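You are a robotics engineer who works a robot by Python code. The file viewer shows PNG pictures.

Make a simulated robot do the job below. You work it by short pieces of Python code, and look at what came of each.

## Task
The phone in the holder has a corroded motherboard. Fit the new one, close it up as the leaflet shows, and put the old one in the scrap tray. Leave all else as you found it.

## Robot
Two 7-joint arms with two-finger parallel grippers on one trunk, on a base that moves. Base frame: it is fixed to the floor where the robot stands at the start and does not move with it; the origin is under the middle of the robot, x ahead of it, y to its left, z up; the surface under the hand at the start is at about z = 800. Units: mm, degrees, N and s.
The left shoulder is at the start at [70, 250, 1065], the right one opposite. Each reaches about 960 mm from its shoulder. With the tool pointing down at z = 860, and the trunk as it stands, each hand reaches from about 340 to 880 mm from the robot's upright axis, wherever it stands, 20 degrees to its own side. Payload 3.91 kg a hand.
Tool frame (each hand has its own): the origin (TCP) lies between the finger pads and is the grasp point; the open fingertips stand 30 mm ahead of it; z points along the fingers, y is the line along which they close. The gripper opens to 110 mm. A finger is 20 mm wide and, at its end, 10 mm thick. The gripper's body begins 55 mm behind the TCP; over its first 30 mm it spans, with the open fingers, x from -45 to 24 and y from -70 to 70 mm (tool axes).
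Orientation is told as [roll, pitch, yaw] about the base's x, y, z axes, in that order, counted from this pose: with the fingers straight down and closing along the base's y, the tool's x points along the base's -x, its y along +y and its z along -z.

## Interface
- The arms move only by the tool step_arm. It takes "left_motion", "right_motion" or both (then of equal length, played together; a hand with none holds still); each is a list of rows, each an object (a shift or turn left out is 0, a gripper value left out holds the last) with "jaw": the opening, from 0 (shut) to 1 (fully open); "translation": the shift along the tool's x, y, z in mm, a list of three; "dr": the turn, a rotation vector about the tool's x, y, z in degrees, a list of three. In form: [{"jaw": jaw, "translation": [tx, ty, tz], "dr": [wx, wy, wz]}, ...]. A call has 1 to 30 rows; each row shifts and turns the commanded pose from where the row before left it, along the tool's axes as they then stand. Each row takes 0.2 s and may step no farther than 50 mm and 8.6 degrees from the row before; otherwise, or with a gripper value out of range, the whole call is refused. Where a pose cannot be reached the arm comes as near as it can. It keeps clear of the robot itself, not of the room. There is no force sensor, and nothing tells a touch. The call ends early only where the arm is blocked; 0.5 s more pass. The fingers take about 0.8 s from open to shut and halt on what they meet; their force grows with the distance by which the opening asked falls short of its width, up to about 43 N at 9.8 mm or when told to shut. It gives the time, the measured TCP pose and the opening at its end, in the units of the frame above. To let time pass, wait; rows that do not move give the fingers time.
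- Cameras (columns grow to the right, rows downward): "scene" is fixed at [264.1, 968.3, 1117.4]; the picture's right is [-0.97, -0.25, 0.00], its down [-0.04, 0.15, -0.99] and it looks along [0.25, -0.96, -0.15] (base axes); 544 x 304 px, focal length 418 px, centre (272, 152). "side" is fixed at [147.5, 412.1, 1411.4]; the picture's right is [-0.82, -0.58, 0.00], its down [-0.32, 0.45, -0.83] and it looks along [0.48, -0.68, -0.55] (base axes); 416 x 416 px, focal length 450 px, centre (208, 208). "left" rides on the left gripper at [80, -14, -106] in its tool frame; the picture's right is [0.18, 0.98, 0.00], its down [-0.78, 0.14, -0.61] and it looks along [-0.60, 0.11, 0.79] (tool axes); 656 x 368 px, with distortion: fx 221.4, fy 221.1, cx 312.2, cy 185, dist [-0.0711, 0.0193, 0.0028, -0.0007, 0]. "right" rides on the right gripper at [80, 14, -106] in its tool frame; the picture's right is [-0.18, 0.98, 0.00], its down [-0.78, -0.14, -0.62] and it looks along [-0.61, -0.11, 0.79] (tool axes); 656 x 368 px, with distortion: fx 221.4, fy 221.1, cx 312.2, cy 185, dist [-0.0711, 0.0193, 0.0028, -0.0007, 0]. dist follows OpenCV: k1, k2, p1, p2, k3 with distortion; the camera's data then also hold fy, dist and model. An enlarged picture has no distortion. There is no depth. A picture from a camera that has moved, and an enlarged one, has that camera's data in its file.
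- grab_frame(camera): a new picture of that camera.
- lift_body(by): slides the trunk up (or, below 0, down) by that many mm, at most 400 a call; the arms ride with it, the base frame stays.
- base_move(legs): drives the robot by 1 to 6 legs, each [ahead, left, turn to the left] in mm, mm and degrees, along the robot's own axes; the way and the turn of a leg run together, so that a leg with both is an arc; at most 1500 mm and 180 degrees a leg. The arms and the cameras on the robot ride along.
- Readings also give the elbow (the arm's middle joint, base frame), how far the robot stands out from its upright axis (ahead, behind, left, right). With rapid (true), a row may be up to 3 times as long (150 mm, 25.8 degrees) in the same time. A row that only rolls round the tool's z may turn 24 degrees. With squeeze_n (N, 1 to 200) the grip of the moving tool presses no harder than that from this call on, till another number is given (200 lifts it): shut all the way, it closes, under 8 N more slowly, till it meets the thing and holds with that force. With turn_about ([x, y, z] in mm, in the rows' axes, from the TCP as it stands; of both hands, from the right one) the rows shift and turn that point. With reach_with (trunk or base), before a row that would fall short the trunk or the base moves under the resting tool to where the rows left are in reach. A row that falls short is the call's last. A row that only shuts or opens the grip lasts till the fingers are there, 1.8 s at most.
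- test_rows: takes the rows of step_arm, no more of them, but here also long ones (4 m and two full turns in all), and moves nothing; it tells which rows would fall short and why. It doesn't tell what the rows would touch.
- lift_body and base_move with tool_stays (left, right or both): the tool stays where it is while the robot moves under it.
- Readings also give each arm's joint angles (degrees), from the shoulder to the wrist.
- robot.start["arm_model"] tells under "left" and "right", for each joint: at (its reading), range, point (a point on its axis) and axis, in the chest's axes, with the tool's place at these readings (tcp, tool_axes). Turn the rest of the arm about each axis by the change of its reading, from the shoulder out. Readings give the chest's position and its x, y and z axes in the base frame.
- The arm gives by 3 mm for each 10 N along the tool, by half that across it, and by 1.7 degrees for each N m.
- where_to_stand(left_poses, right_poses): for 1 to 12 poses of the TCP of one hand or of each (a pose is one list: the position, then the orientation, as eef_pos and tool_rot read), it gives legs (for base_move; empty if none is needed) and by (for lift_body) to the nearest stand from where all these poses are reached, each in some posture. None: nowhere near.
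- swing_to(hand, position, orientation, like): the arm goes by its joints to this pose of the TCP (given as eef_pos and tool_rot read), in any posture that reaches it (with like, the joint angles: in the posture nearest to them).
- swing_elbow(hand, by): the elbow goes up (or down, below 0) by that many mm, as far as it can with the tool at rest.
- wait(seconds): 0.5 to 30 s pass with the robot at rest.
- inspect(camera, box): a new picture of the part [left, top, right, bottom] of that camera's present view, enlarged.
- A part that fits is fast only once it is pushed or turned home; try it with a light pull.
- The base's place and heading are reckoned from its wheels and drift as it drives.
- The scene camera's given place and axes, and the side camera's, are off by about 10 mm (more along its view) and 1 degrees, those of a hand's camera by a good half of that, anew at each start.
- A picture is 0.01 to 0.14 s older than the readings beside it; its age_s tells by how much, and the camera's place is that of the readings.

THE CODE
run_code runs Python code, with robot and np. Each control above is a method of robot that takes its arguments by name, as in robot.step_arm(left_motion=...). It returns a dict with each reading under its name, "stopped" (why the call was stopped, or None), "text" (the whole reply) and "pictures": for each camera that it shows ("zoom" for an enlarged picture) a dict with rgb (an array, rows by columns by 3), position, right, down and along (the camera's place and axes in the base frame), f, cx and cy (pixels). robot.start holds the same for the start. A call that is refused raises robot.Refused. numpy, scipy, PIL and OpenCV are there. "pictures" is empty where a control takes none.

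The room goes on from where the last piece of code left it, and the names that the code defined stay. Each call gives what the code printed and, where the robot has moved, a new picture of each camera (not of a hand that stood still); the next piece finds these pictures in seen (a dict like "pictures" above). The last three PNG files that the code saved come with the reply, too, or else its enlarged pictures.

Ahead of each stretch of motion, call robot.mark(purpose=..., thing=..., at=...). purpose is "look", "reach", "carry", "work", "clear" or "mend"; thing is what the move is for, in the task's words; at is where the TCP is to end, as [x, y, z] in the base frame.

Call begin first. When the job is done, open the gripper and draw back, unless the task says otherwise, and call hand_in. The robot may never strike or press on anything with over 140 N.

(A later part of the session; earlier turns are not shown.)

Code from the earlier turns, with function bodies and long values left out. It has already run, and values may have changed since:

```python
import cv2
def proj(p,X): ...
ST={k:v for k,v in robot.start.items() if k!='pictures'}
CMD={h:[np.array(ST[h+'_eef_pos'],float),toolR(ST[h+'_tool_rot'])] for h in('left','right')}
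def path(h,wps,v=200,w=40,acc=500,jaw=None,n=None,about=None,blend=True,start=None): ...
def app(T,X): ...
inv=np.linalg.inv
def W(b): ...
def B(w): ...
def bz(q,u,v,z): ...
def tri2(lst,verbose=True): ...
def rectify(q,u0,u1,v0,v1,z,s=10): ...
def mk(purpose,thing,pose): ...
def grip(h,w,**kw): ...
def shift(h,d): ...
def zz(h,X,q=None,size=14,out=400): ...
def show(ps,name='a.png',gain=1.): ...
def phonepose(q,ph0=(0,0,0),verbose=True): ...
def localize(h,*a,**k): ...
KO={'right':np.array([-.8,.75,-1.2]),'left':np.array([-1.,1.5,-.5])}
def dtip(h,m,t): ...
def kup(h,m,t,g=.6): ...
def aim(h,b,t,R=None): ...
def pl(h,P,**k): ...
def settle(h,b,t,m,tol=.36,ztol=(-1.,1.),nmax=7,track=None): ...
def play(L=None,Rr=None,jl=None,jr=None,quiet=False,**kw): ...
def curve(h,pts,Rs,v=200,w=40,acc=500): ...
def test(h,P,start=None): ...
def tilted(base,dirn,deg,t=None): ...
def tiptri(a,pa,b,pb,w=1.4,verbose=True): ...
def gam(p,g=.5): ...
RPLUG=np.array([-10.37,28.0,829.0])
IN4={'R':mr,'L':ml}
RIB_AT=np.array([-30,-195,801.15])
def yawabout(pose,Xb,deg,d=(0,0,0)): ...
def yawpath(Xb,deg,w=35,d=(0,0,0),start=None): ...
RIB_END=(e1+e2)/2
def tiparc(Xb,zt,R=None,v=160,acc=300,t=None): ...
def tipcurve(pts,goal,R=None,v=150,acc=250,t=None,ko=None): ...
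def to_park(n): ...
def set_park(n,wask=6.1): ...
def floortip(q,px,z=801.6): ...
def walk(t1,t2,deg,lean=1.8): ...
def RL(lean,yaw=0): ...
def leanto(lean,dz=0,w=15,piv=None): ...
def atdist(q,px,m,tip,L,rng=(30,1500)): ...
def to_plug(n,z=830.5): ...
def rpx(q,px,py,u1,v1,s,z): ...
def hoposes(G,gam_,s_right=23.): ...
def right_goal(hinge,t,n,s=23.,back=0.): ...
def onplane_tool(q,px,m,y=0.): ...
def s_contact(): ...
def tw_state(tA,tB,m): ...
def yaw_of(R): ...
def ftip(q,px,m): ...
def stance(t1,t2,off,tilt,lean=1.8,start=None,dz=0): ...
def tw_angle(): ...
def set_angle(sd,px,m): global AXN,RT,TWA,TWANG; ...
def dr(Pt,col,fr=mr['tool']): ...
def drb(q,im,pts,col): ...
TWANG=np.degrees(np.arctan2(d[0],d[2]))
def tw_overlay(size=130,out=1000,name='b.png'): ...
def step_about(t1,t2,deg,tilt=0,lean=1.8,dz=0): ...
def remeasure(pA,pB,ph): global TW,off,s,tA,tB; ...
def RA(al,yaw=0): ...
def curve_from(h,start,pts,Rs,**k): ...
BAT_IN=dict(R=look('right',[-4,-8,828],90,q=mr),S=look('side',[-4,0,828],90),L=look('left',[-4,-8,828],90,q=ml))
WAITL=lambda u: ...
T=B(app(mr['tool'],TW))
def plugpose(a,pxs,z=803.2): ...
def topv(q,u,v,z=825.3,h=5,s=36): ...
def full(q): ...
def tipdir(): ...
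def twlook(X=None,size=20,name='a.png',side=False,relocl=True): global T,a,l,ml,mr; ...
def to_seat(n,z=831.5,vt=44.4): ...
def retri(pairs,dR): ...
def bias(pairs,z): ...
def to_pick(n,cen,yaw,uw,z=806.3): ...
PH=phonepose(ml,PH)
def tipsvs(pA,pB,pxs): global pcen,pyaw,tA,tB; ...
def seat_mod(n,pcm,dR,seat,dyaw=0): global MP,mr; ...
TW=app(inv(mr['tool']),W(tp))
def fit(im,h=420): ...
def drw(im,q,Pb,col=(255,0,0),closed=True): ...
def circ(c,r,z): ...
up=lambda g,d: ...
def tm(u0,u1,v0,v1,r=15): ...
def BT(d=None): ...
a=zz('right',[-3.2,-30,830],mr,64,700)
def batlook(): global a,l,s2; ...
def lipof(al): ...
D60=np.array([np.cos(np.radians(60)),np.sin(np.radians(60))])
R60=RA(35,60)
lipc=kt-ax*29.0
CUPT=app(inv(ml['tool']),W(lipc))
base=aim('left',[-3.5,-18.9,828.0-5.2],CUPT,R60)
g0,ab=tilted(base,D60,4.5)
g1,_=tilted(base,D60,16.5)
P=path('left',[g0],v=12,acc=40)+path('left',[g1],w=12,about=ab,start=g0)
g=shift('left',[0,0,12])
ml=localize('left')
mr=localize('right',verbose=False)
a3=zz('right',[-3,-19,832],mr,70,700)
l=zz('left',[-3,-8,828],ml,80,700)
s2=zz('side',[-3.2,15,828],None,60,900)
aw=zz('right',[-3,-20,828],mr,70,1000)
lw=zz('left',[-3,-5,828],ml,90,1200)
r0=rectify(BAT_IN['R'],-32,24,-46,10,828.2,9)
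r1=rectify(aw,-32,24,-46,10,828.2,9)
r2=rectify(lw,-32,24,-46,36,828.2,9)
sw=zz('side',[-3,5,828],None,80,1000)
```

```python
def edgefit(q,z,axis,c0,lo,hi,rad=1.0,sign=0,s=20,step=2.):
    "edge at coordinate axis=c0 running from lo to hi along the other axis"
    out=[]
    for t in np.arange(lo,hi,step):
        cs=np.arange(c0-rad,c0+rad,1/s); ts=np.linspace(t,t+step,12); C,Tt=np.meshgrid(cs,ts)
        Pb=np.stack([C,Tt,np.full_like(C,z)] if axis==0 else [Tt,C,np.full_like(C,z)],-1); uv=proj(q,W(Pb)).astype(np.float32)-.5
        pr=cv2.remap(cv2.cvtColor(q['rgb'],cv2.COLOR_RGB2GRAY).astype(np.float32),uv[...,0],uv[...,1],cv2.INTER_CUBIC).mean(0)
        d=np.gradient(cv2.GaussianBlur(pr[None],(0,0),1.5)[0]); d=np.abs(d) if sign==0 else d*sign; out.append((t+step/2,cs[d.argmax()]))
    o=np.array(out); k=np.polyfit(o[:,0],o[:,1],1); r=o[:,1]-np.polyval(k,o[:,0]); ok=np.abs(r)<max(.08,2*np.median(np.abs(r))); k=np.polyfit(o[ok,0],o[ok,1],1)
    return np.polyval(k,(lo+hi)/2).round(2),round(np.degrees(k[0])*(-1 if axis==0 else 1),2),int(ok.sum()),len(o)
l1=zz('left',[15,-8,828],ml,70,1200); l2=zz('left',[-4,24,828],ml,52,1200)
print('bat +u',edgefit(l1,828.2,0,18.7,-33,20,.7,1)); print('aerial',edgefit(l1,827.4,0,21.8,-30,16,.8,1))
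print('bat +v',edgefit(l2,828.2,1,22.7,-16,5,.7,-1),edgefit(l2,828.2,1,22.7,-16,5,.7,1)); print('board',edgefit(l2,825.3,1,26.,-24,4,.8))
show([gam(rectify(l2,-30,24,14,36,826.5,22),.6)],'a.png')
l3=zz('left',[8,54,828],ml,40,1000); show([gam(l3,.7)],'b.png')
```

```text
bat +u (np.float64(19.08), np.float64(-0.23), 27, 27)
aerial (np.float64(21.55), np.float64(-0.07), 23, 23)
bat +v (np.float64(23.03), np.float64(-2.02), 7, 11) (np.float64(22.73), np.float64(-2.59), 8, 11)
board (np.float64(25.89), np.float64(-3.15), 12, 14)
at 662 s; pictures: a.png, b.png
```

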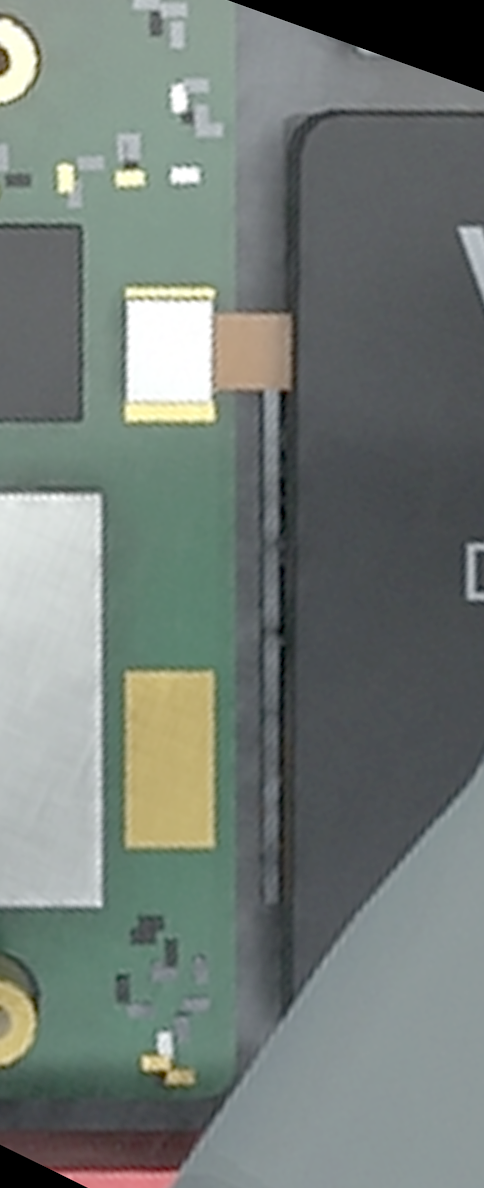

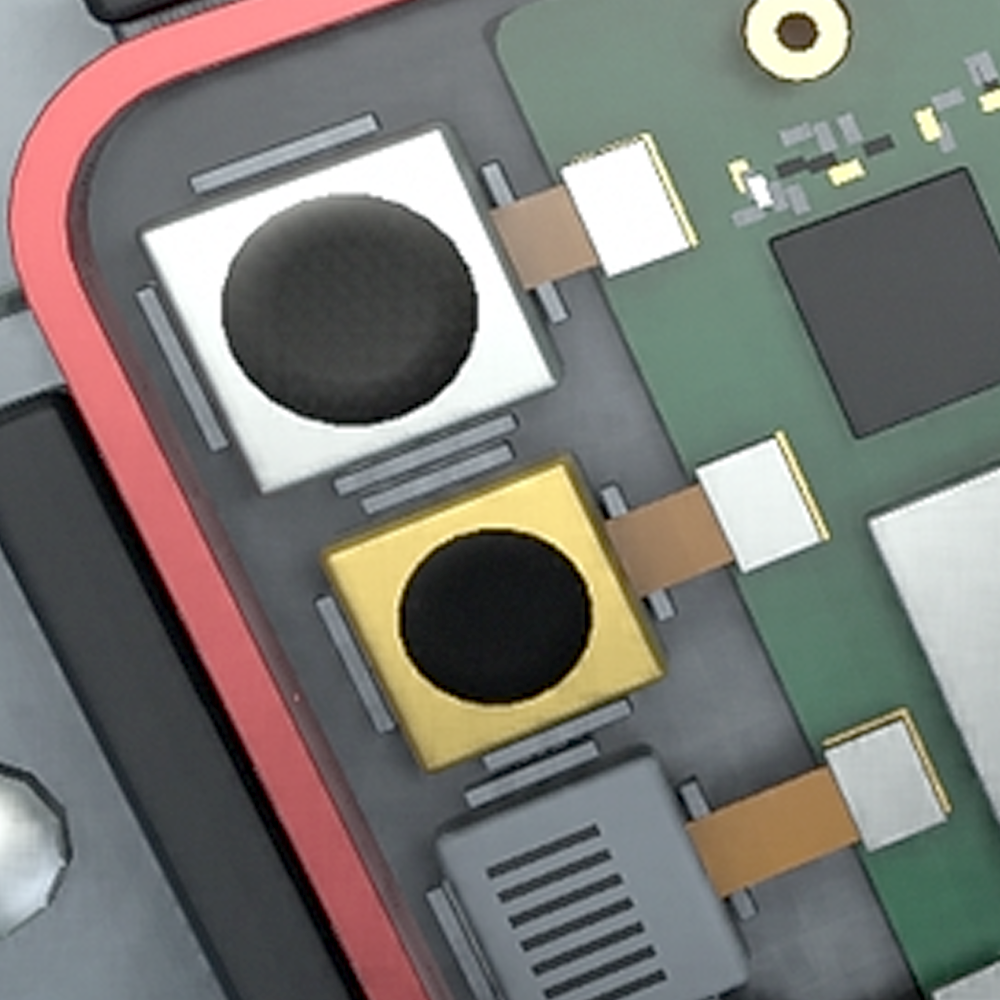

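```python
RW=RA(45,60); gL=aim('left',[-65,105,856],CUPT,RW)
PL=curve('left',[up(CMD['left'],[0,4,14]),up(gL,[20,-40,0]),gL[0]],[(.1,CMD['left'][1]),(1,RW)],v=140,acc=250,w=40)
print([B(p+R@CUPT).round(0).tolist() for p,R in PL]); ok=test('left',PL)
kup('right',mr,TW,.8); print(KO['right'])
PR_,gR=tipcurve([[5,0,848],[8.1,28.6,845]],[8.1,28.6,829.0],R=RL(TWANG+.5),v=90,acc=150)
PR_=[tuple(CMD['right'])]*4+PR_; print(len(PL),[B(p+R@TW).round(0).tolist() for p,R in PR_])
if ok and test('right',PR_):
    mk('reach',"battery's plug",gR); play(PL,PR_,quiet=True); twlook([8,28.5,827],20)
```

```text
[[-4.0, -17.0, 842.0], [-6.0, -11.0, 851.0], [-16.0, 6.0, 852.0], [-29.0, 28.0, 853.0], [-41.0, 49.0, 854.0], [-52.0, 72.0, 854.0], [-60.0, 91.0, 855.0], [-64.0, 102.0, 855.0], [-66.0, 106.0, 855.0]]
every row is in reach
[ 0.30261112 -0.32623295  0.08527964]
9 [[2.0, -58.0, 850.0], [2.0, -58.0, 850.0], [2.0, -58.0, 850.0], [2.0, -58.0, 850.0], [2.0, -55.0, 850.0], [2.0, -47.0, 850.0], [3.0, -33.0, 849.0], [4.0, -16.0, 849.0], [5.0, 1.0, 848.0], [7.0, 18.0, 846.0], [8.0, 28.0, 840.0], [8.0, 29.0, 832.0], [8.0, 29.0, 829.0]]
every row is in reach
T [  7.28  27.76 828.48] w 1.1 t 665.3
at 665 s; pictures: scene, right, left, side, a.png
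```

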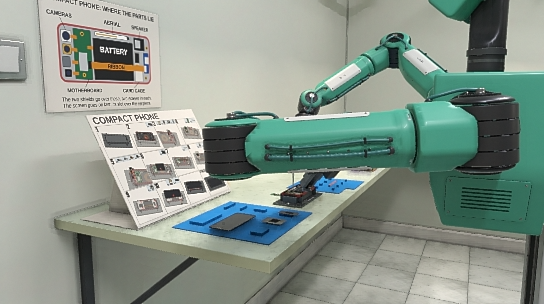

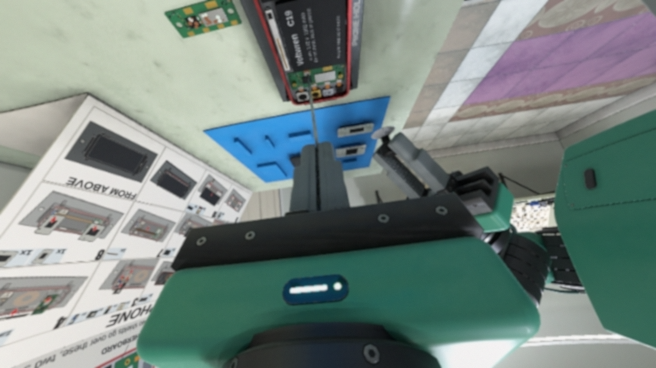

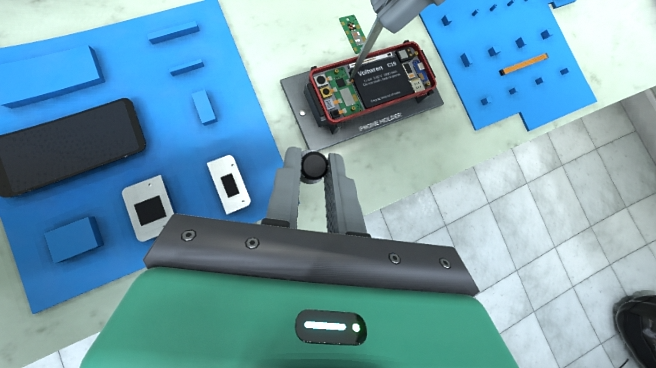

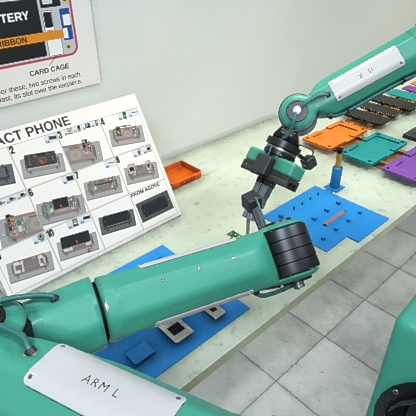

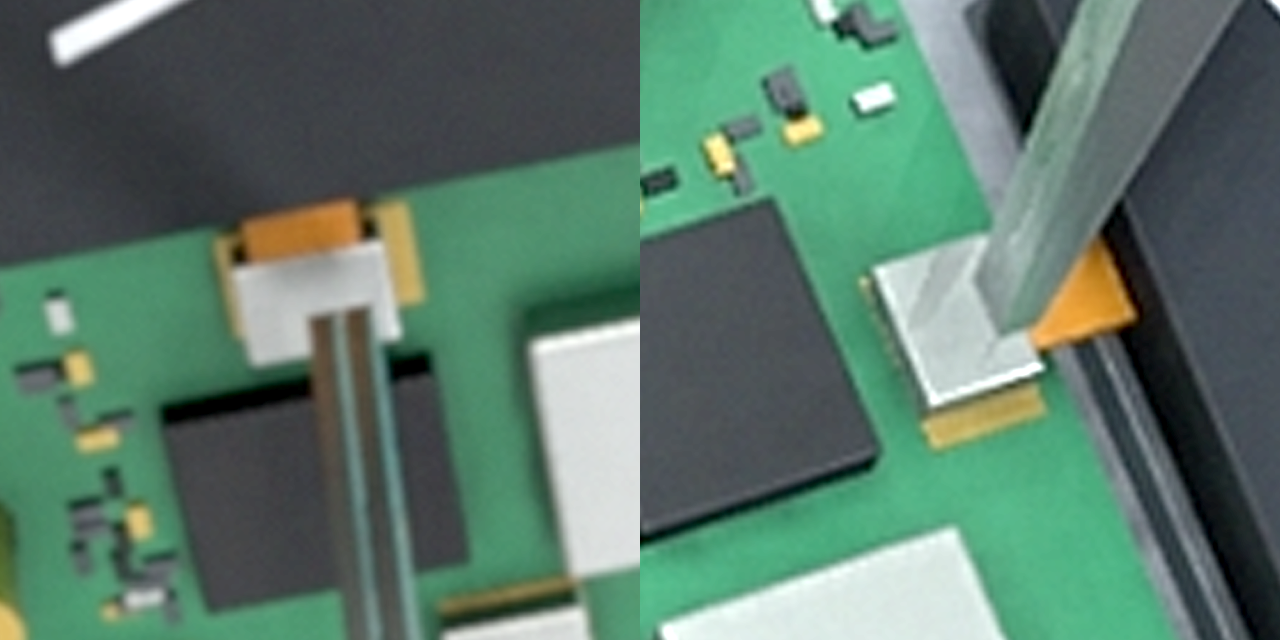

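```python
pp=np.array([B(tri2([(a,*pa),(l,*pb)],False)) for pa,pb in [((252,366),(234,267)),((402,337),(290,406))]]); print(pp.round(2))
kup('right',mr,TW,.8); g1=aim('right',[8.1,28.6,827.8],TW); g=aim('right',[8.1,28.6,824.4],TW); mk('work',"battery's plug",g)
pl('right',path('right',[g1,g],v=7,acc=30)); twlook([8,28.5,827],20); print(dtip('right',mr,TW)-KO['right'])
```

```text
[[ 10.53  30.24 826.64]
 [  5.74  30.34 826.6 ]]
T [  8.64  28.91 826.72] w 1.1 t 666.4
[0.50116566 0.26719392 2.30859838]
at 666 s; pictures: scene, side, a.png
```

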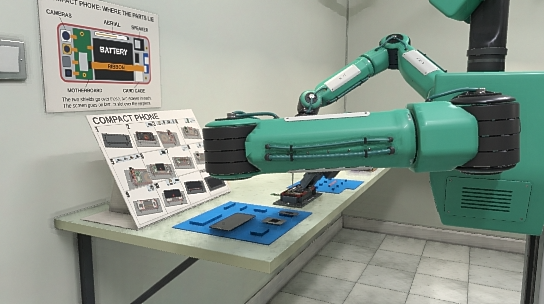

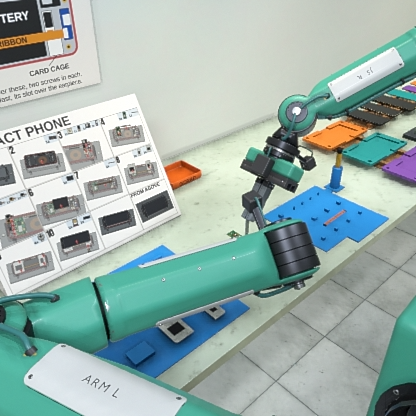

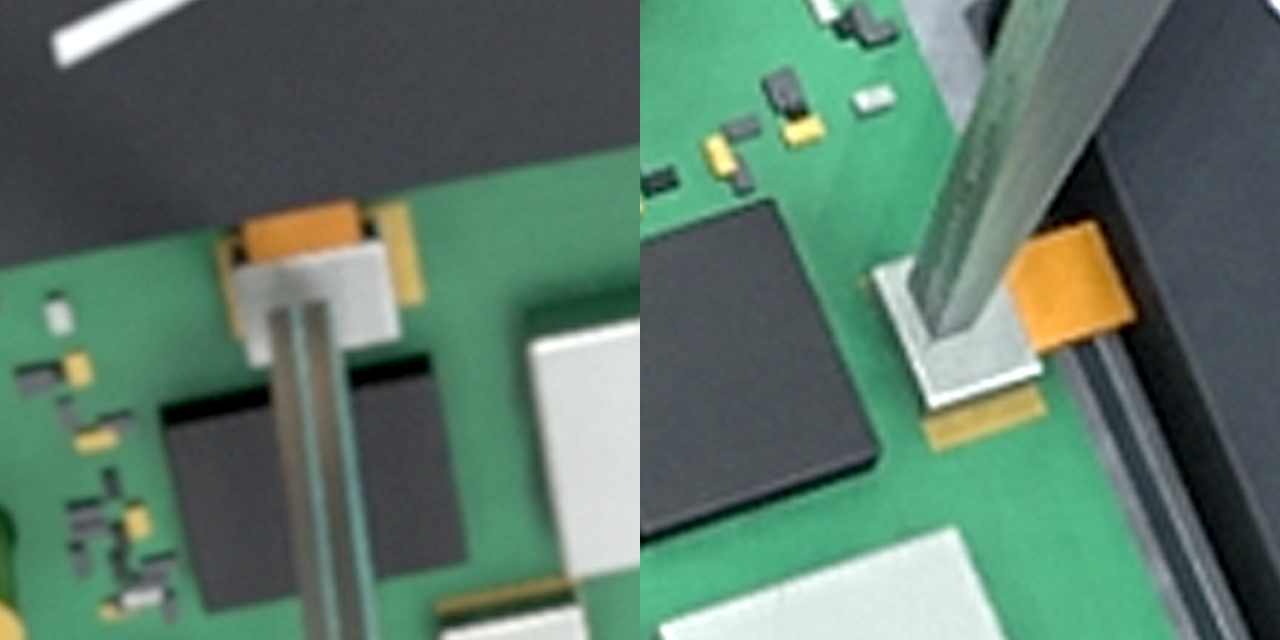

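```python
lr=zz('left',[-30,-238,803],ml,110,1300); sr=zz('side',[-30,-238,803],None,110,1300)
show([lr['rgb'][300:1000]],'a.png'); show([sr['rgb'][300:1000]],'b.png')
print(RPLUG,RIB_AT,RIB_END if not isinstance(RIB_END,dict) else RIB_END.keys()); print({k:v['rgb'].shape for k,v in IN4.items()} if isinstance(IN4,dict) and 'rgb' not in IN4 else IN4['rgb'].shape)
q=IN4 if 'rgb' in IN4 else list(IN4.values())[0]; show([q['rgb']],'c.png')
```

```text
[-10.37  28.   829.  ] [ -30.   -195.    801.15] [ -30.60227749 -195.63568689  804.7694296 ]
{'R': (1180, 2099, 3), 'L': (1180, 2099, 3)}
at 666 s; pictures: a.png, b.png
```

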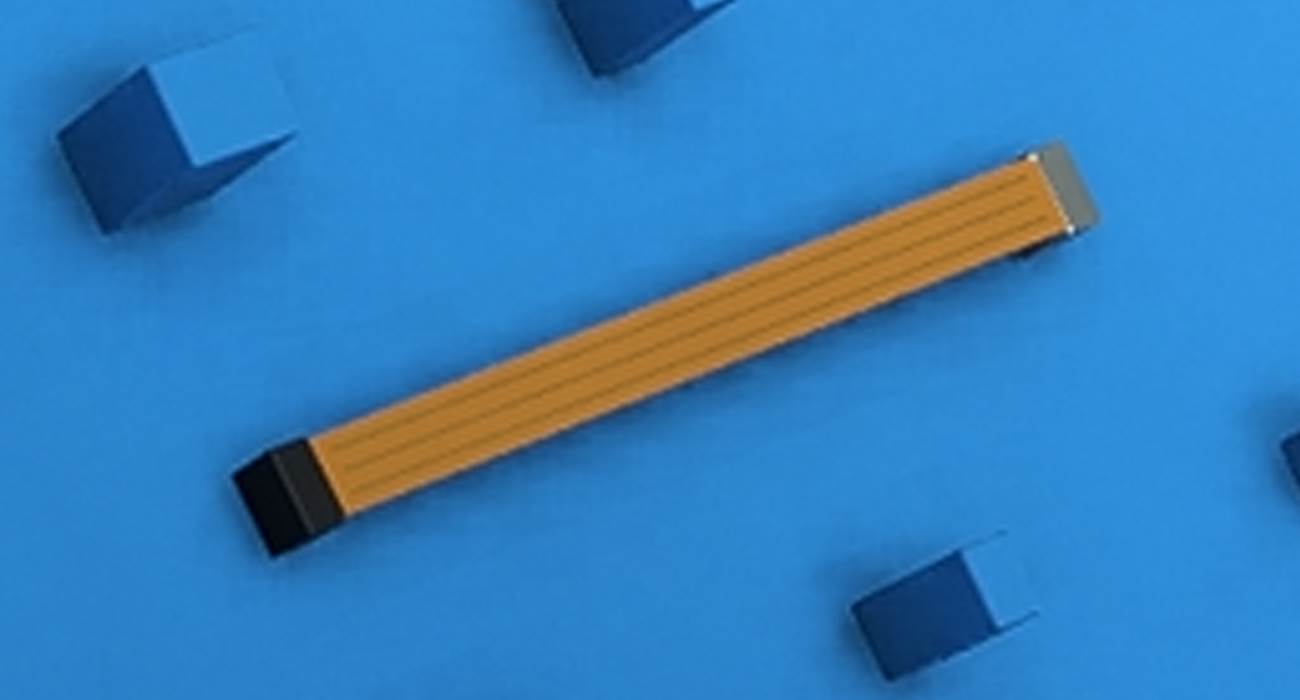

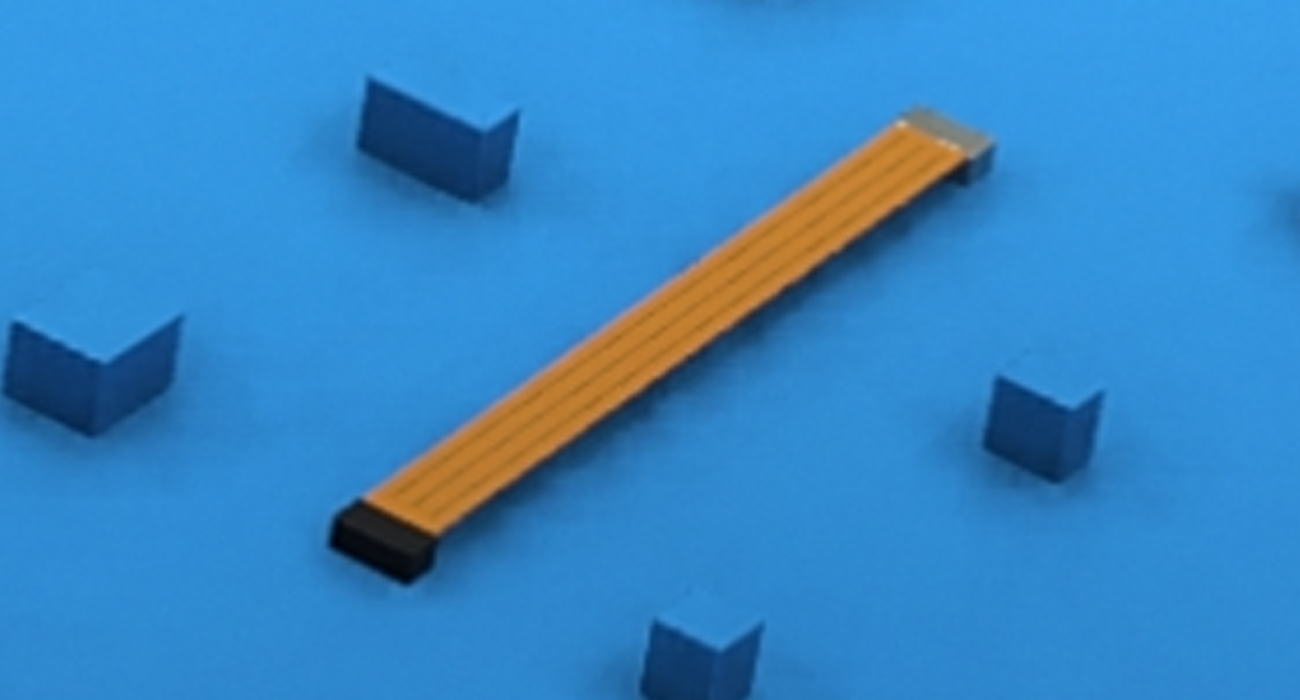

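```python
o=np.array([0,300.])
bl=np.array([B(tri2([(lr,*(o+pa)),(sr,*(o+pb))],False)) for pa,pb in [((272,454),(335,516)),((306,438),(361,499)),((346,515),(438,537)),((311,533),(409,557))]])
sv=np.array([B(tri2([(lr,*(o+pa)),(sr,*(o+pb))],False)) for pa,pb in [((1033,154),(898,122)),((1063,141),(922,104)),((1101,218),(997,142)),((1072,232),(968,158))]])
print(bl.round(2),sv.round(2))
for q,pb,ps in ((lr,[(272,454),(306,438),(346,515),(311,533)],[(1033,154),(1063,141),(1101,218),(1072,232)]),(sr,[(335,516),(361,499),(438,537),(409,557)],[(898,122),(922,104),(997,142),(968,158)])):
    b_=np.mean([bz(q,*(o+p),804.75) for p in pb],0); s_=np.mean([bz(q,*(o+p),804.75) for p in ps],0); d=b_-s_; print(b_.round(2),s_.round(2),np.linalg.norm(d).round(2),np.degrees(np.arctan2(-d[0],d[1])).round(2))
print(bz(lr,232,773,801.15),bz(lr,274,858,801.15))
for k in 'RL':
    show([gam(rectify(IN4[k],-28,8,-66,38,829,13),.7)],k+'.png')
```

```text
[[ -27.77 -195.26  805.19]
 [ -27.39 -199.62  804.7 ]
 [ -34.49 -200.48  804.2 ]
 [ -35.07 -195.37  804.98]] [[ -25.99 -281.    804.82]
 [ -25.71 -285.21  804.56]
 [ -33.21 -285.26  804.38]
 [ -33.76 -279.58  805.56]]
[ -31.13 -197.92  804.64] [ -29.59 -283.25  804.6 ] 85.35 1.03
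[ -31.11 -197.79  804.64] [ -29.53 -283.04  804.6 ] 85.27 1.07
[ -27.04120036 -196.68508028  801.04366236] [ -34.98462987 -196.84261674  801.04310588]
at 666 s; pictures: R.png, L.png
```

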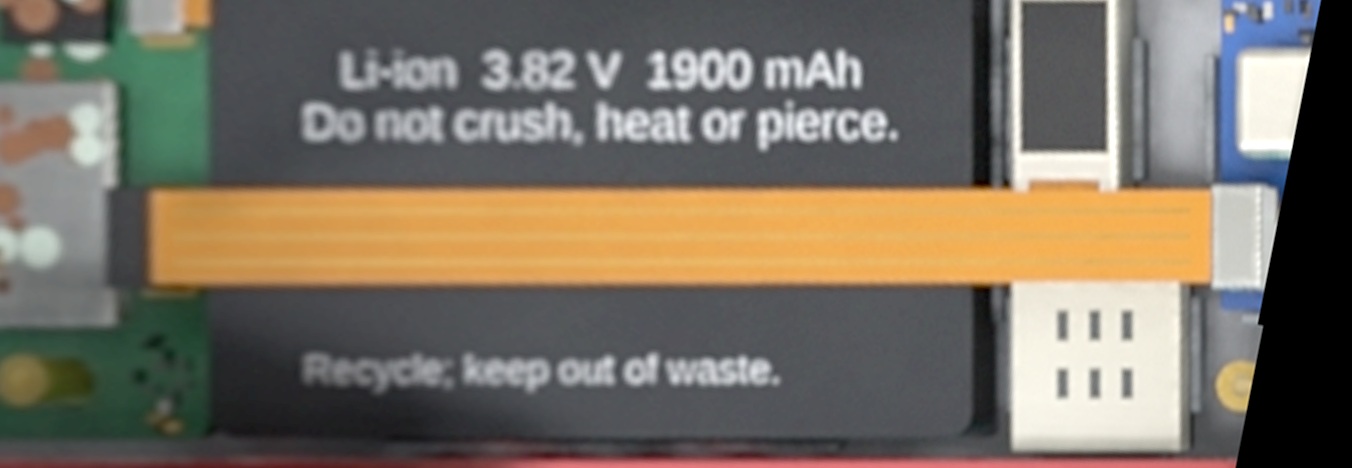

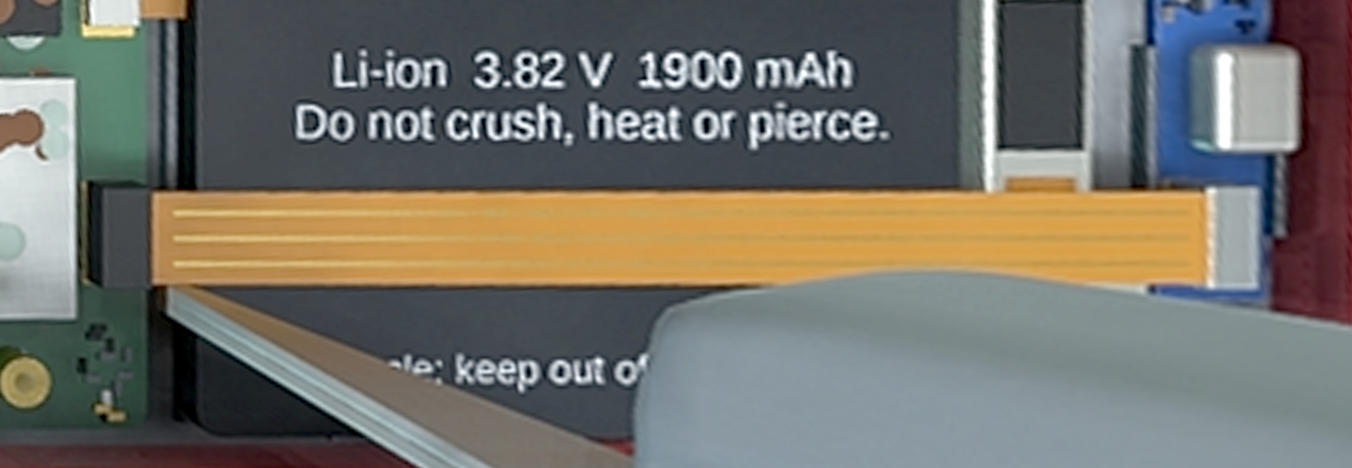

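```python
c=B(app(mr['tool'],TW)); rc=np.array([-31.1,-198.2]); ryaw=1.05
PR_,gR=tipcurve([[c[0],c[1]-1,848],[-8,-70,848],[rc[0],rc[1],846]],[rc[0],rc[1],807.6],R=RL(TWANG+.4,ryaw),ko=[.5,-.8,.2],v=150,acc=250)
print([B(p+R@TW).round(0).tolist() for p,R in PR_])
if test('right',PR_):
    mk('reach','ribbon',gR); pl('right',PR_); twlook([rc[0],rc[1],804.5],22); print(tipdir(),yaw_of(mr['tool'][:3,:3]))
```

```text
[[8.0, 29.0, 829.0], [8.0, 27.0, 842.0], [5.0, 7.0, 848.0], [0.0, -20.0, 848.0], [-5.0, -48.0, 848.0], [-10.0, -76.0, 848.0], [-15.0, -104.0, 847.0], [-20.0, -132.0, 847.0], [-25.0, -160.0, 846.0], [-30.0, -187.0, 844.0], [-32.0, -197.0, 825.0], [-32.0, -197.0, 812.0], [-32.0, -197.0, 807.0]]
every row is in reach
T [ -30.3  -198.32  808.83] w 1.1 t 669.5
[0.15 0.14] 1.206470162165223
at 669 s; pictures: scene, right, side, a.png
```

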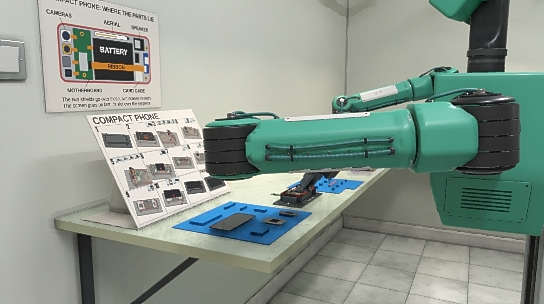

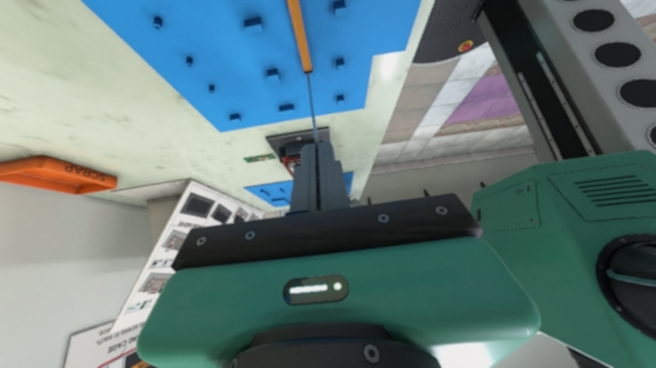

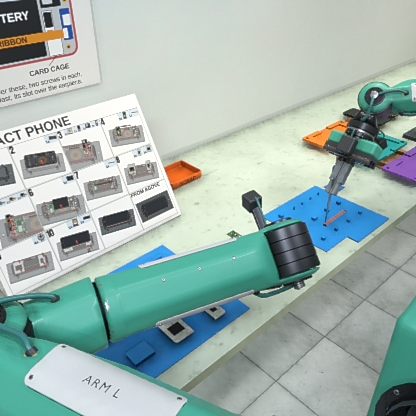

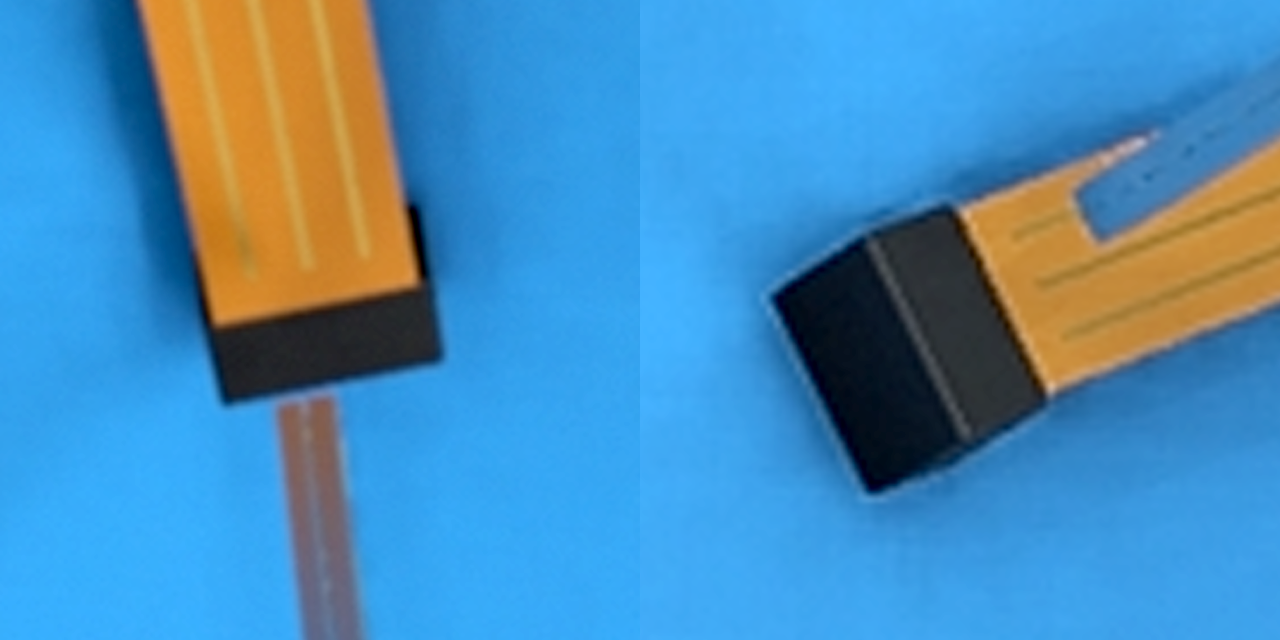

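```python
pt=np.array([B(tri2([(a,*pa),(l,*pb)],False)) for pa,pb in [((225,405),(228,236)),((445,358),(330,443)),((429,283),(407,394)),((210,328),(315,205))]]); print(pt.round(2),pt.mean(0).round(2))
tt=tiptri(a,(306,401),l,(446,216)); print(tt-pt.mean(0),T-pt.mean(0))
pcen,pyaw=plugpose(a,[(210,328),(429,283),(445,358),(225,405)],z=pt[:,2].mean())
```

```text
[[ -27.35 -195.67  804.89]
 [ -35.22 -195.9   804.83]
 [ -34.84 -199.4   805.01]
 [ -27.4  -199.29  805.03]] [ -31.2  -197.56  804.94]
B [ -30.36 -198.82  809.  ] miss [0.02, 0.02]
[ 0.84263402 -1.25601615  4.05836025] [ 0.89865643 -0.75922482  3.89193303]
[[-27.36, -199.08, 804.83], [-34.99, -199.26, 804.83], [-35.14, -195.88, 804.83], [-27.33, -195.61, 804.83]] centre [ -31.21 -197.46  804.83] yaw 1.7 0.9
at 669 s; pictures: none, as the robot has not moved
```

```python
tg=np.array([-31.2,-197.4,805.5]); kup('right',mr,TW,.8); g=aim('right',tg,TW,RL(TWANG+.3,.95)); mk('reach','ribbon',g)
pl('right',path('right',[g],v=10,w=10,about=TW)); mr=localize('right',verbose=False)
mr,e,k=settle('right',tg,TW,mr,tol=.45,ztol=(-.5,.8),nmax=2); print(e.round(2),k)
twlook([pcen[0],pcen[1],804.5],22); print(tipdir(),yaw_of(mr['tool'][:3,:3]))
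```

```text
[-0.82  0.34 -0.38] 2
T [ -30.39 -197.73  805.87] w 1.1 t 671.0
[0.14 0.13] 1.2082329904409956
at 671 s; pictures: scene, right, side, a.png
```

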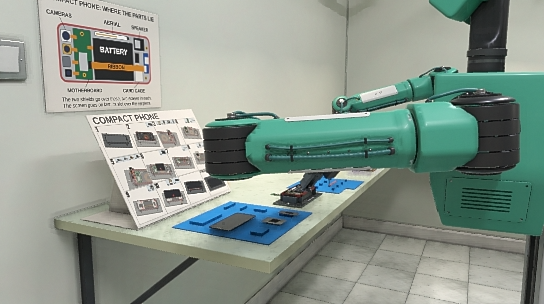

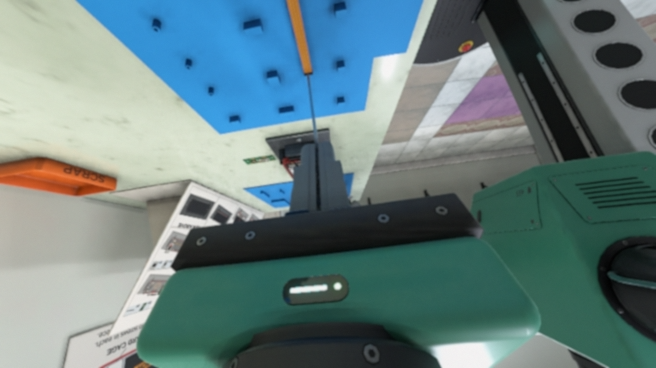

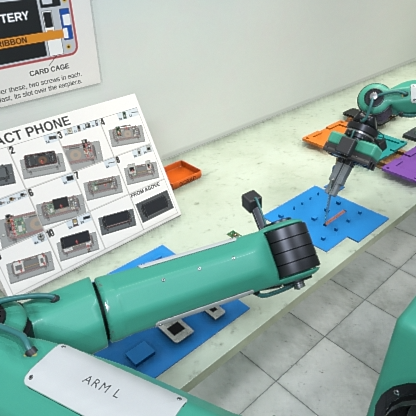

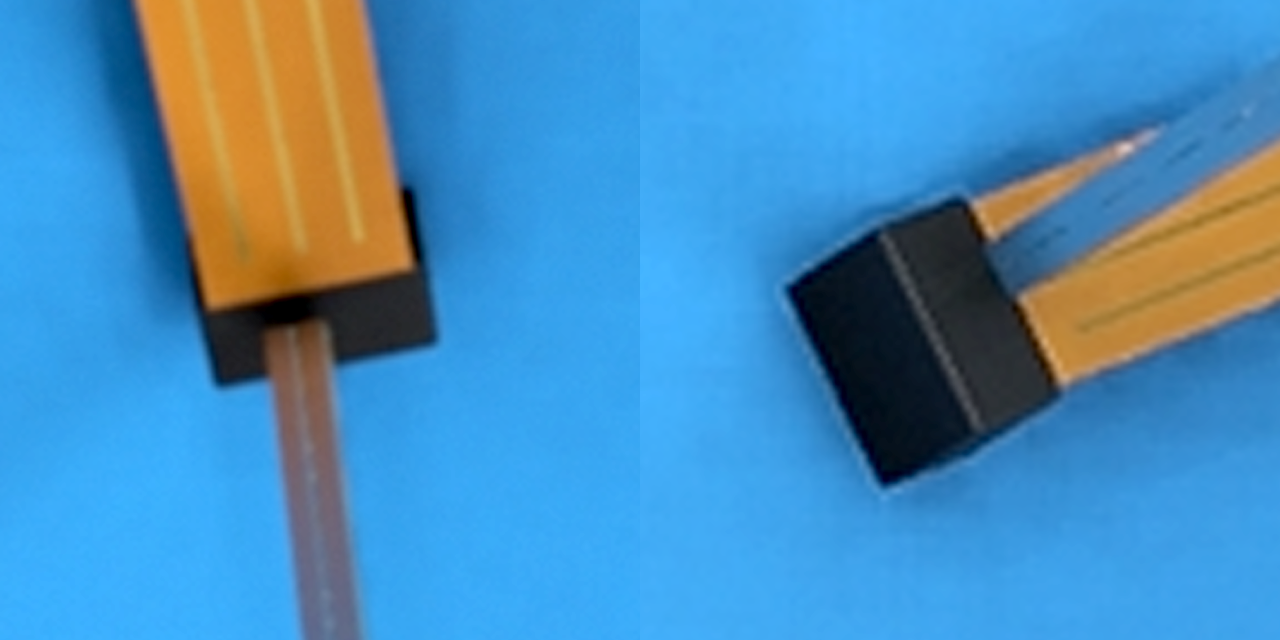

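```python
tt=tiptri(a,(295,323),l,(360,270)); d=np.r_[pt.mean(0)[:2],805.4]-tt; print(d,dtip('right',mr,TW),KO['right'])
g=shift('right',d*[.65,.8,.8]); mk('reach','ribbon',g); pl('right',[g]); twlook([pcen[0],pcen[1],804.5],22,relocl=False)
```

```text
B [ -30.42 -198.39  805.98] miss [0.01, 0.01]
[-0.77679022  0.82173863 -0.5774563 ] [ 0.91853754 -0.7574497   0.99008101] [ 0.56499477 -0.59334817  0.81819589]
T [ -30.93 -197.13  805.48] w 1.1 t 671.4
at 671 s; pictures: scene, side, a.png
```

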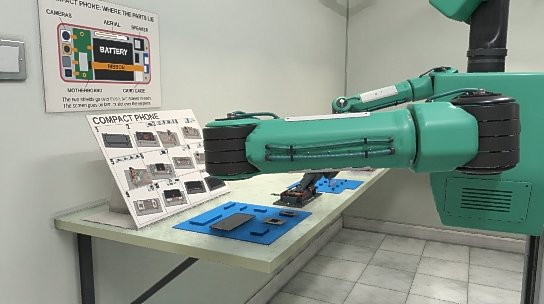

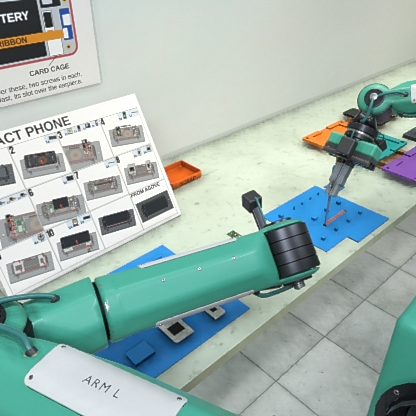

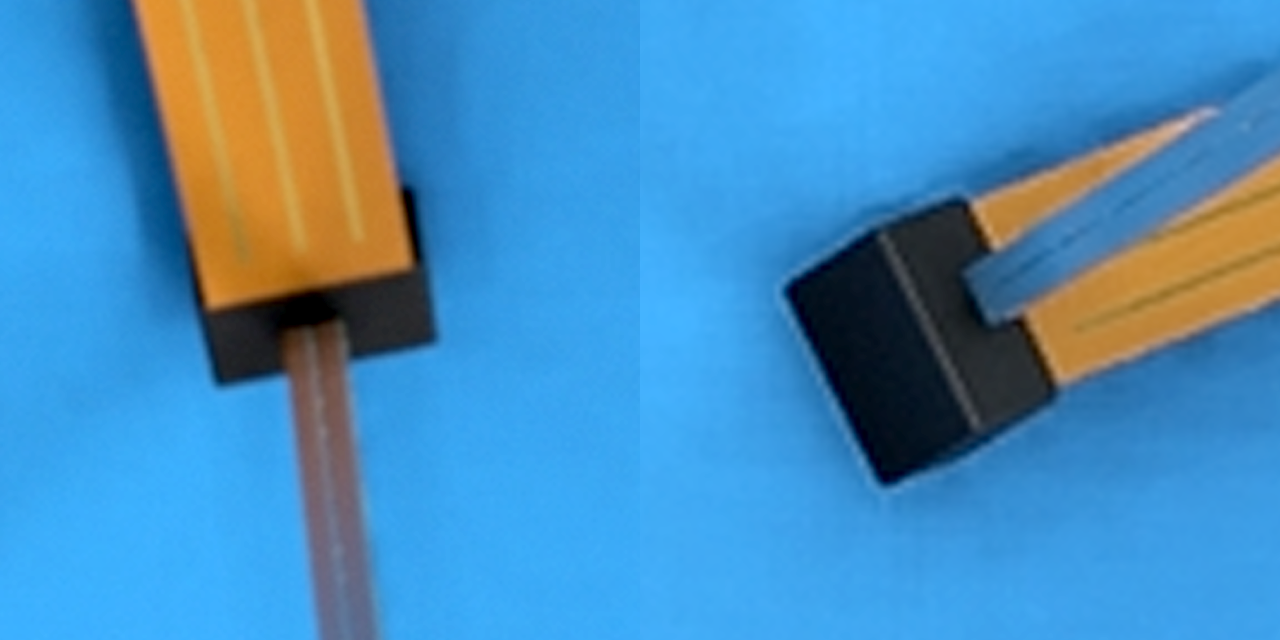

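```python
mk('reach','ribbon',CMD['right']); grip('right',3.5,quiet=True); print(ST['right_width']); twlook([pcen[0],pcen[1],803.5],24,relocl=False)
```

```text
3.6
T [ -31.28 -197.39  805.29] w 3.6 t 672.3
at 672 s; pictures: scene, right, side, a.png
```

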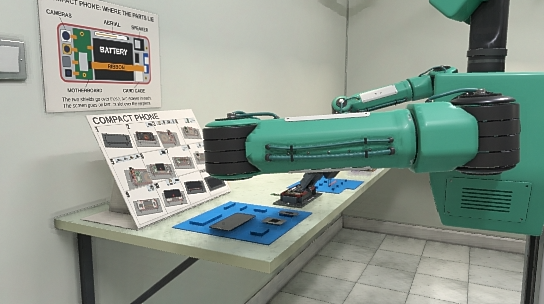

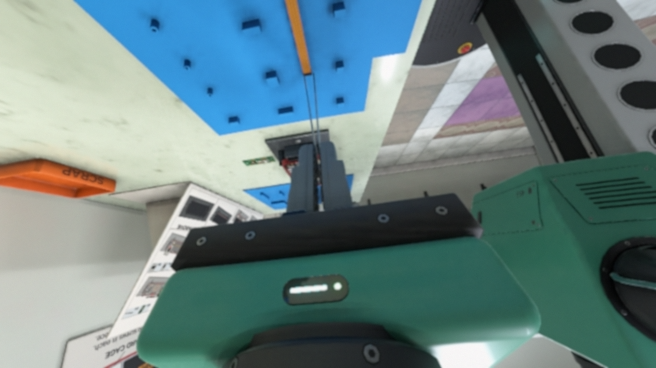

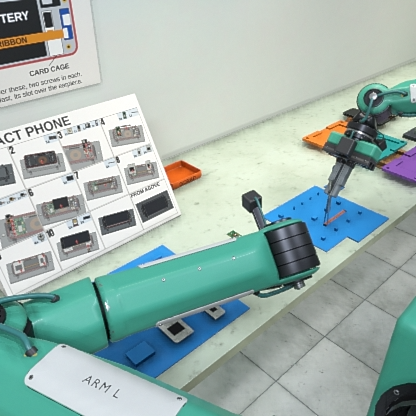

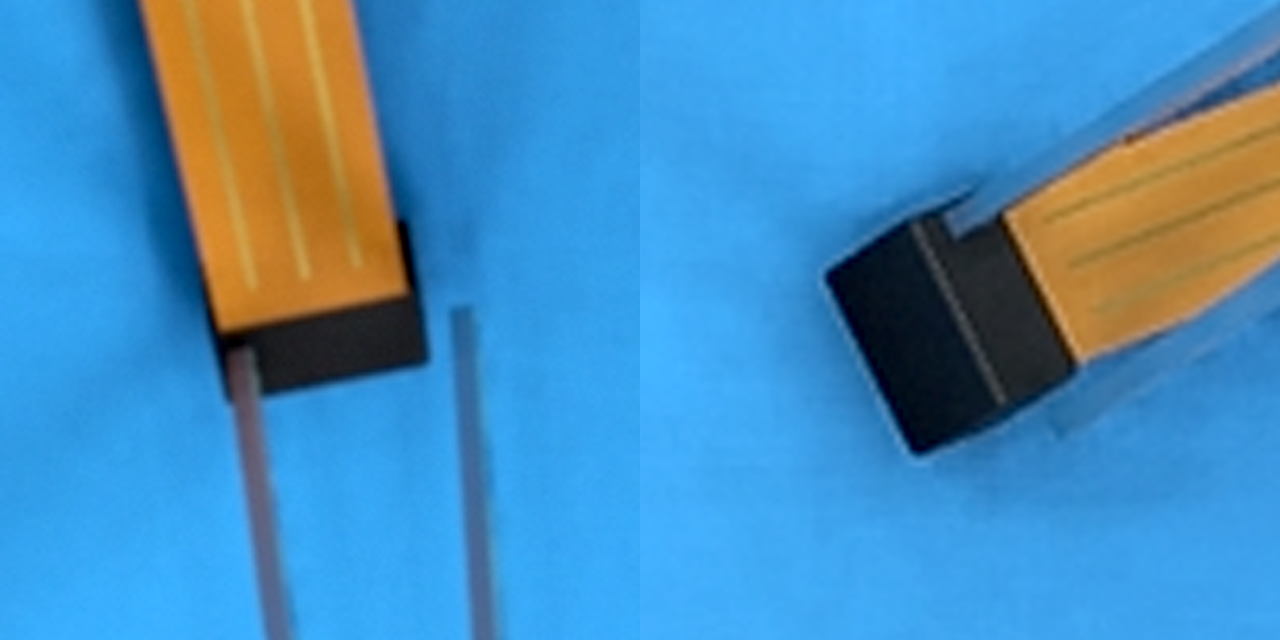

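```python
g=shift('right',[0,0,1.3]); mk('mend','ribbon',g); pl('right',[g]); pl('right',[g],jr=0,squeeze_n=4); grip('right',0,squeeze_n=200,quiet=True); twlook([pcen[0],pcen[1],804.5],22,relocl=False); sd=tw_overlay()
```

```text
T [ -31.28 -197.87  806.42] w 0.7 t 673.5
at 674 s; pictures: scene, right, side, a.png, b.png
```

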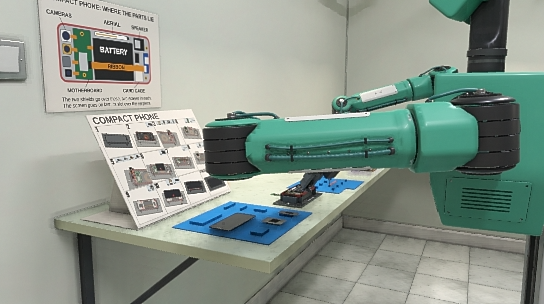

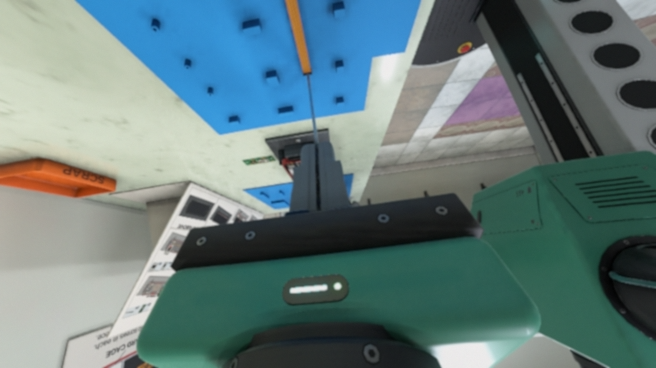

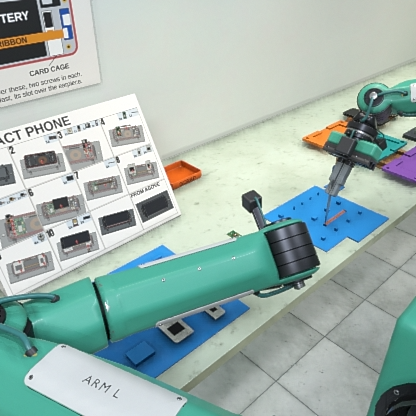

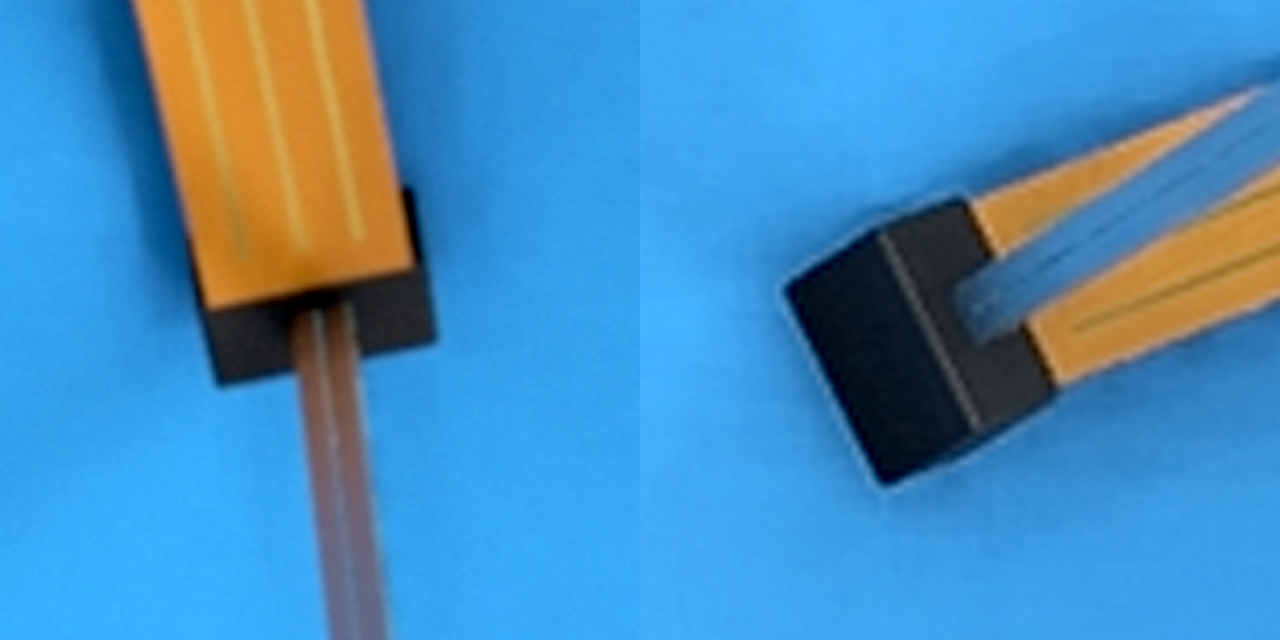

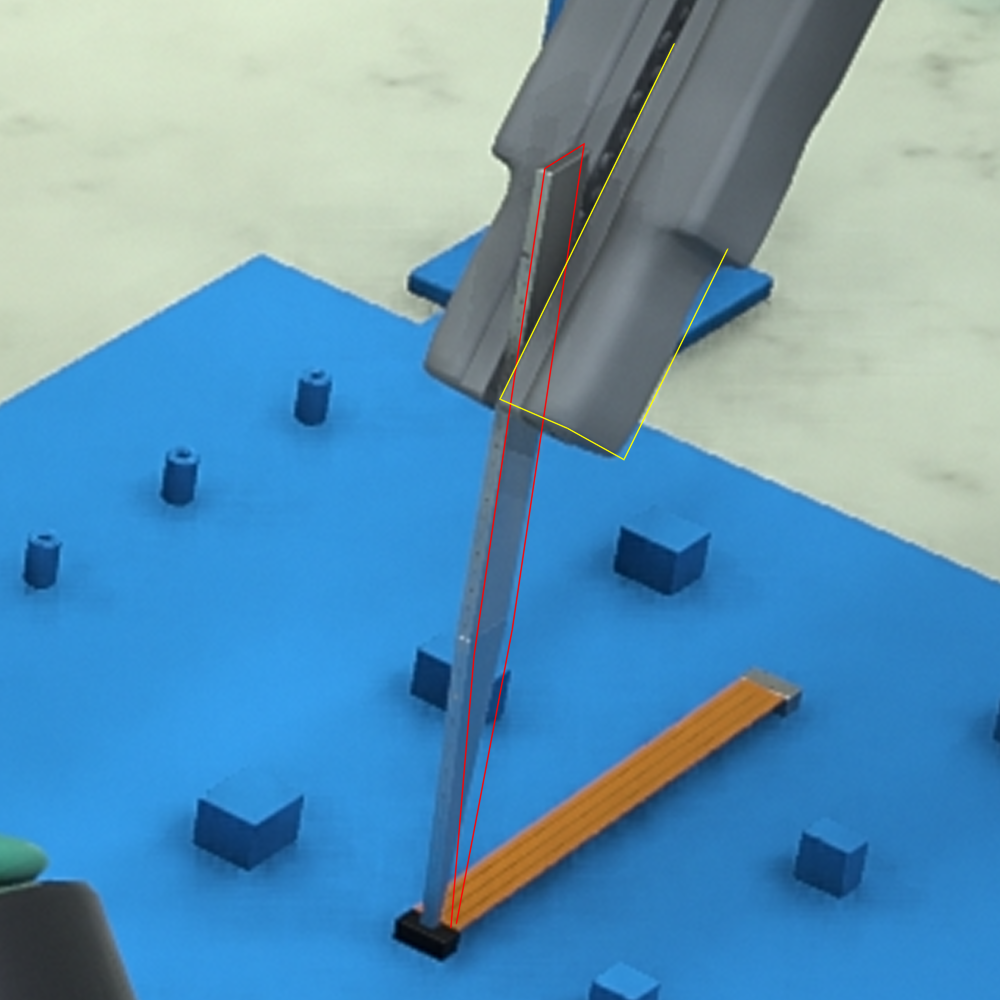

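```python
tt=tiptri(a,(321,309),l,(325,316)); print(tt-pt.mean(0))
TW=app(inv(mr['tool']),W(tt+[0,.3,-.15])); print(TW); TW[1]=0; set_angle(sd,(540,170),mr); print(tipdir())
if abs(tt-pt.mean(0))[:2].max()<.7 and abs(tipdir()[1])<1.2:
    mk('reach','ribbon',CMD['right']); grip('right',4.4,quiet=True); print(ST['right_width']); twlook([pcen[0],pcen[1],803.5],24,relocl=False)
```

```text
B [ -31.29 -197.71  804.98] miss [0.04, 0.04]
[-0.09267471 -0.14502417  0.03894829]
[45.82764554 -0.19724659 96.19712838]
heel [-26.9   0.    2.4] L 118.6 angle 35.6 s 27.2 axis x -1.6
[-0.08  0.15]
4.0
T [ -31.45 -196.99  805.  ] w 4.0 t 674.3
at 674 s; pictures: scene, right, side, a.png
```

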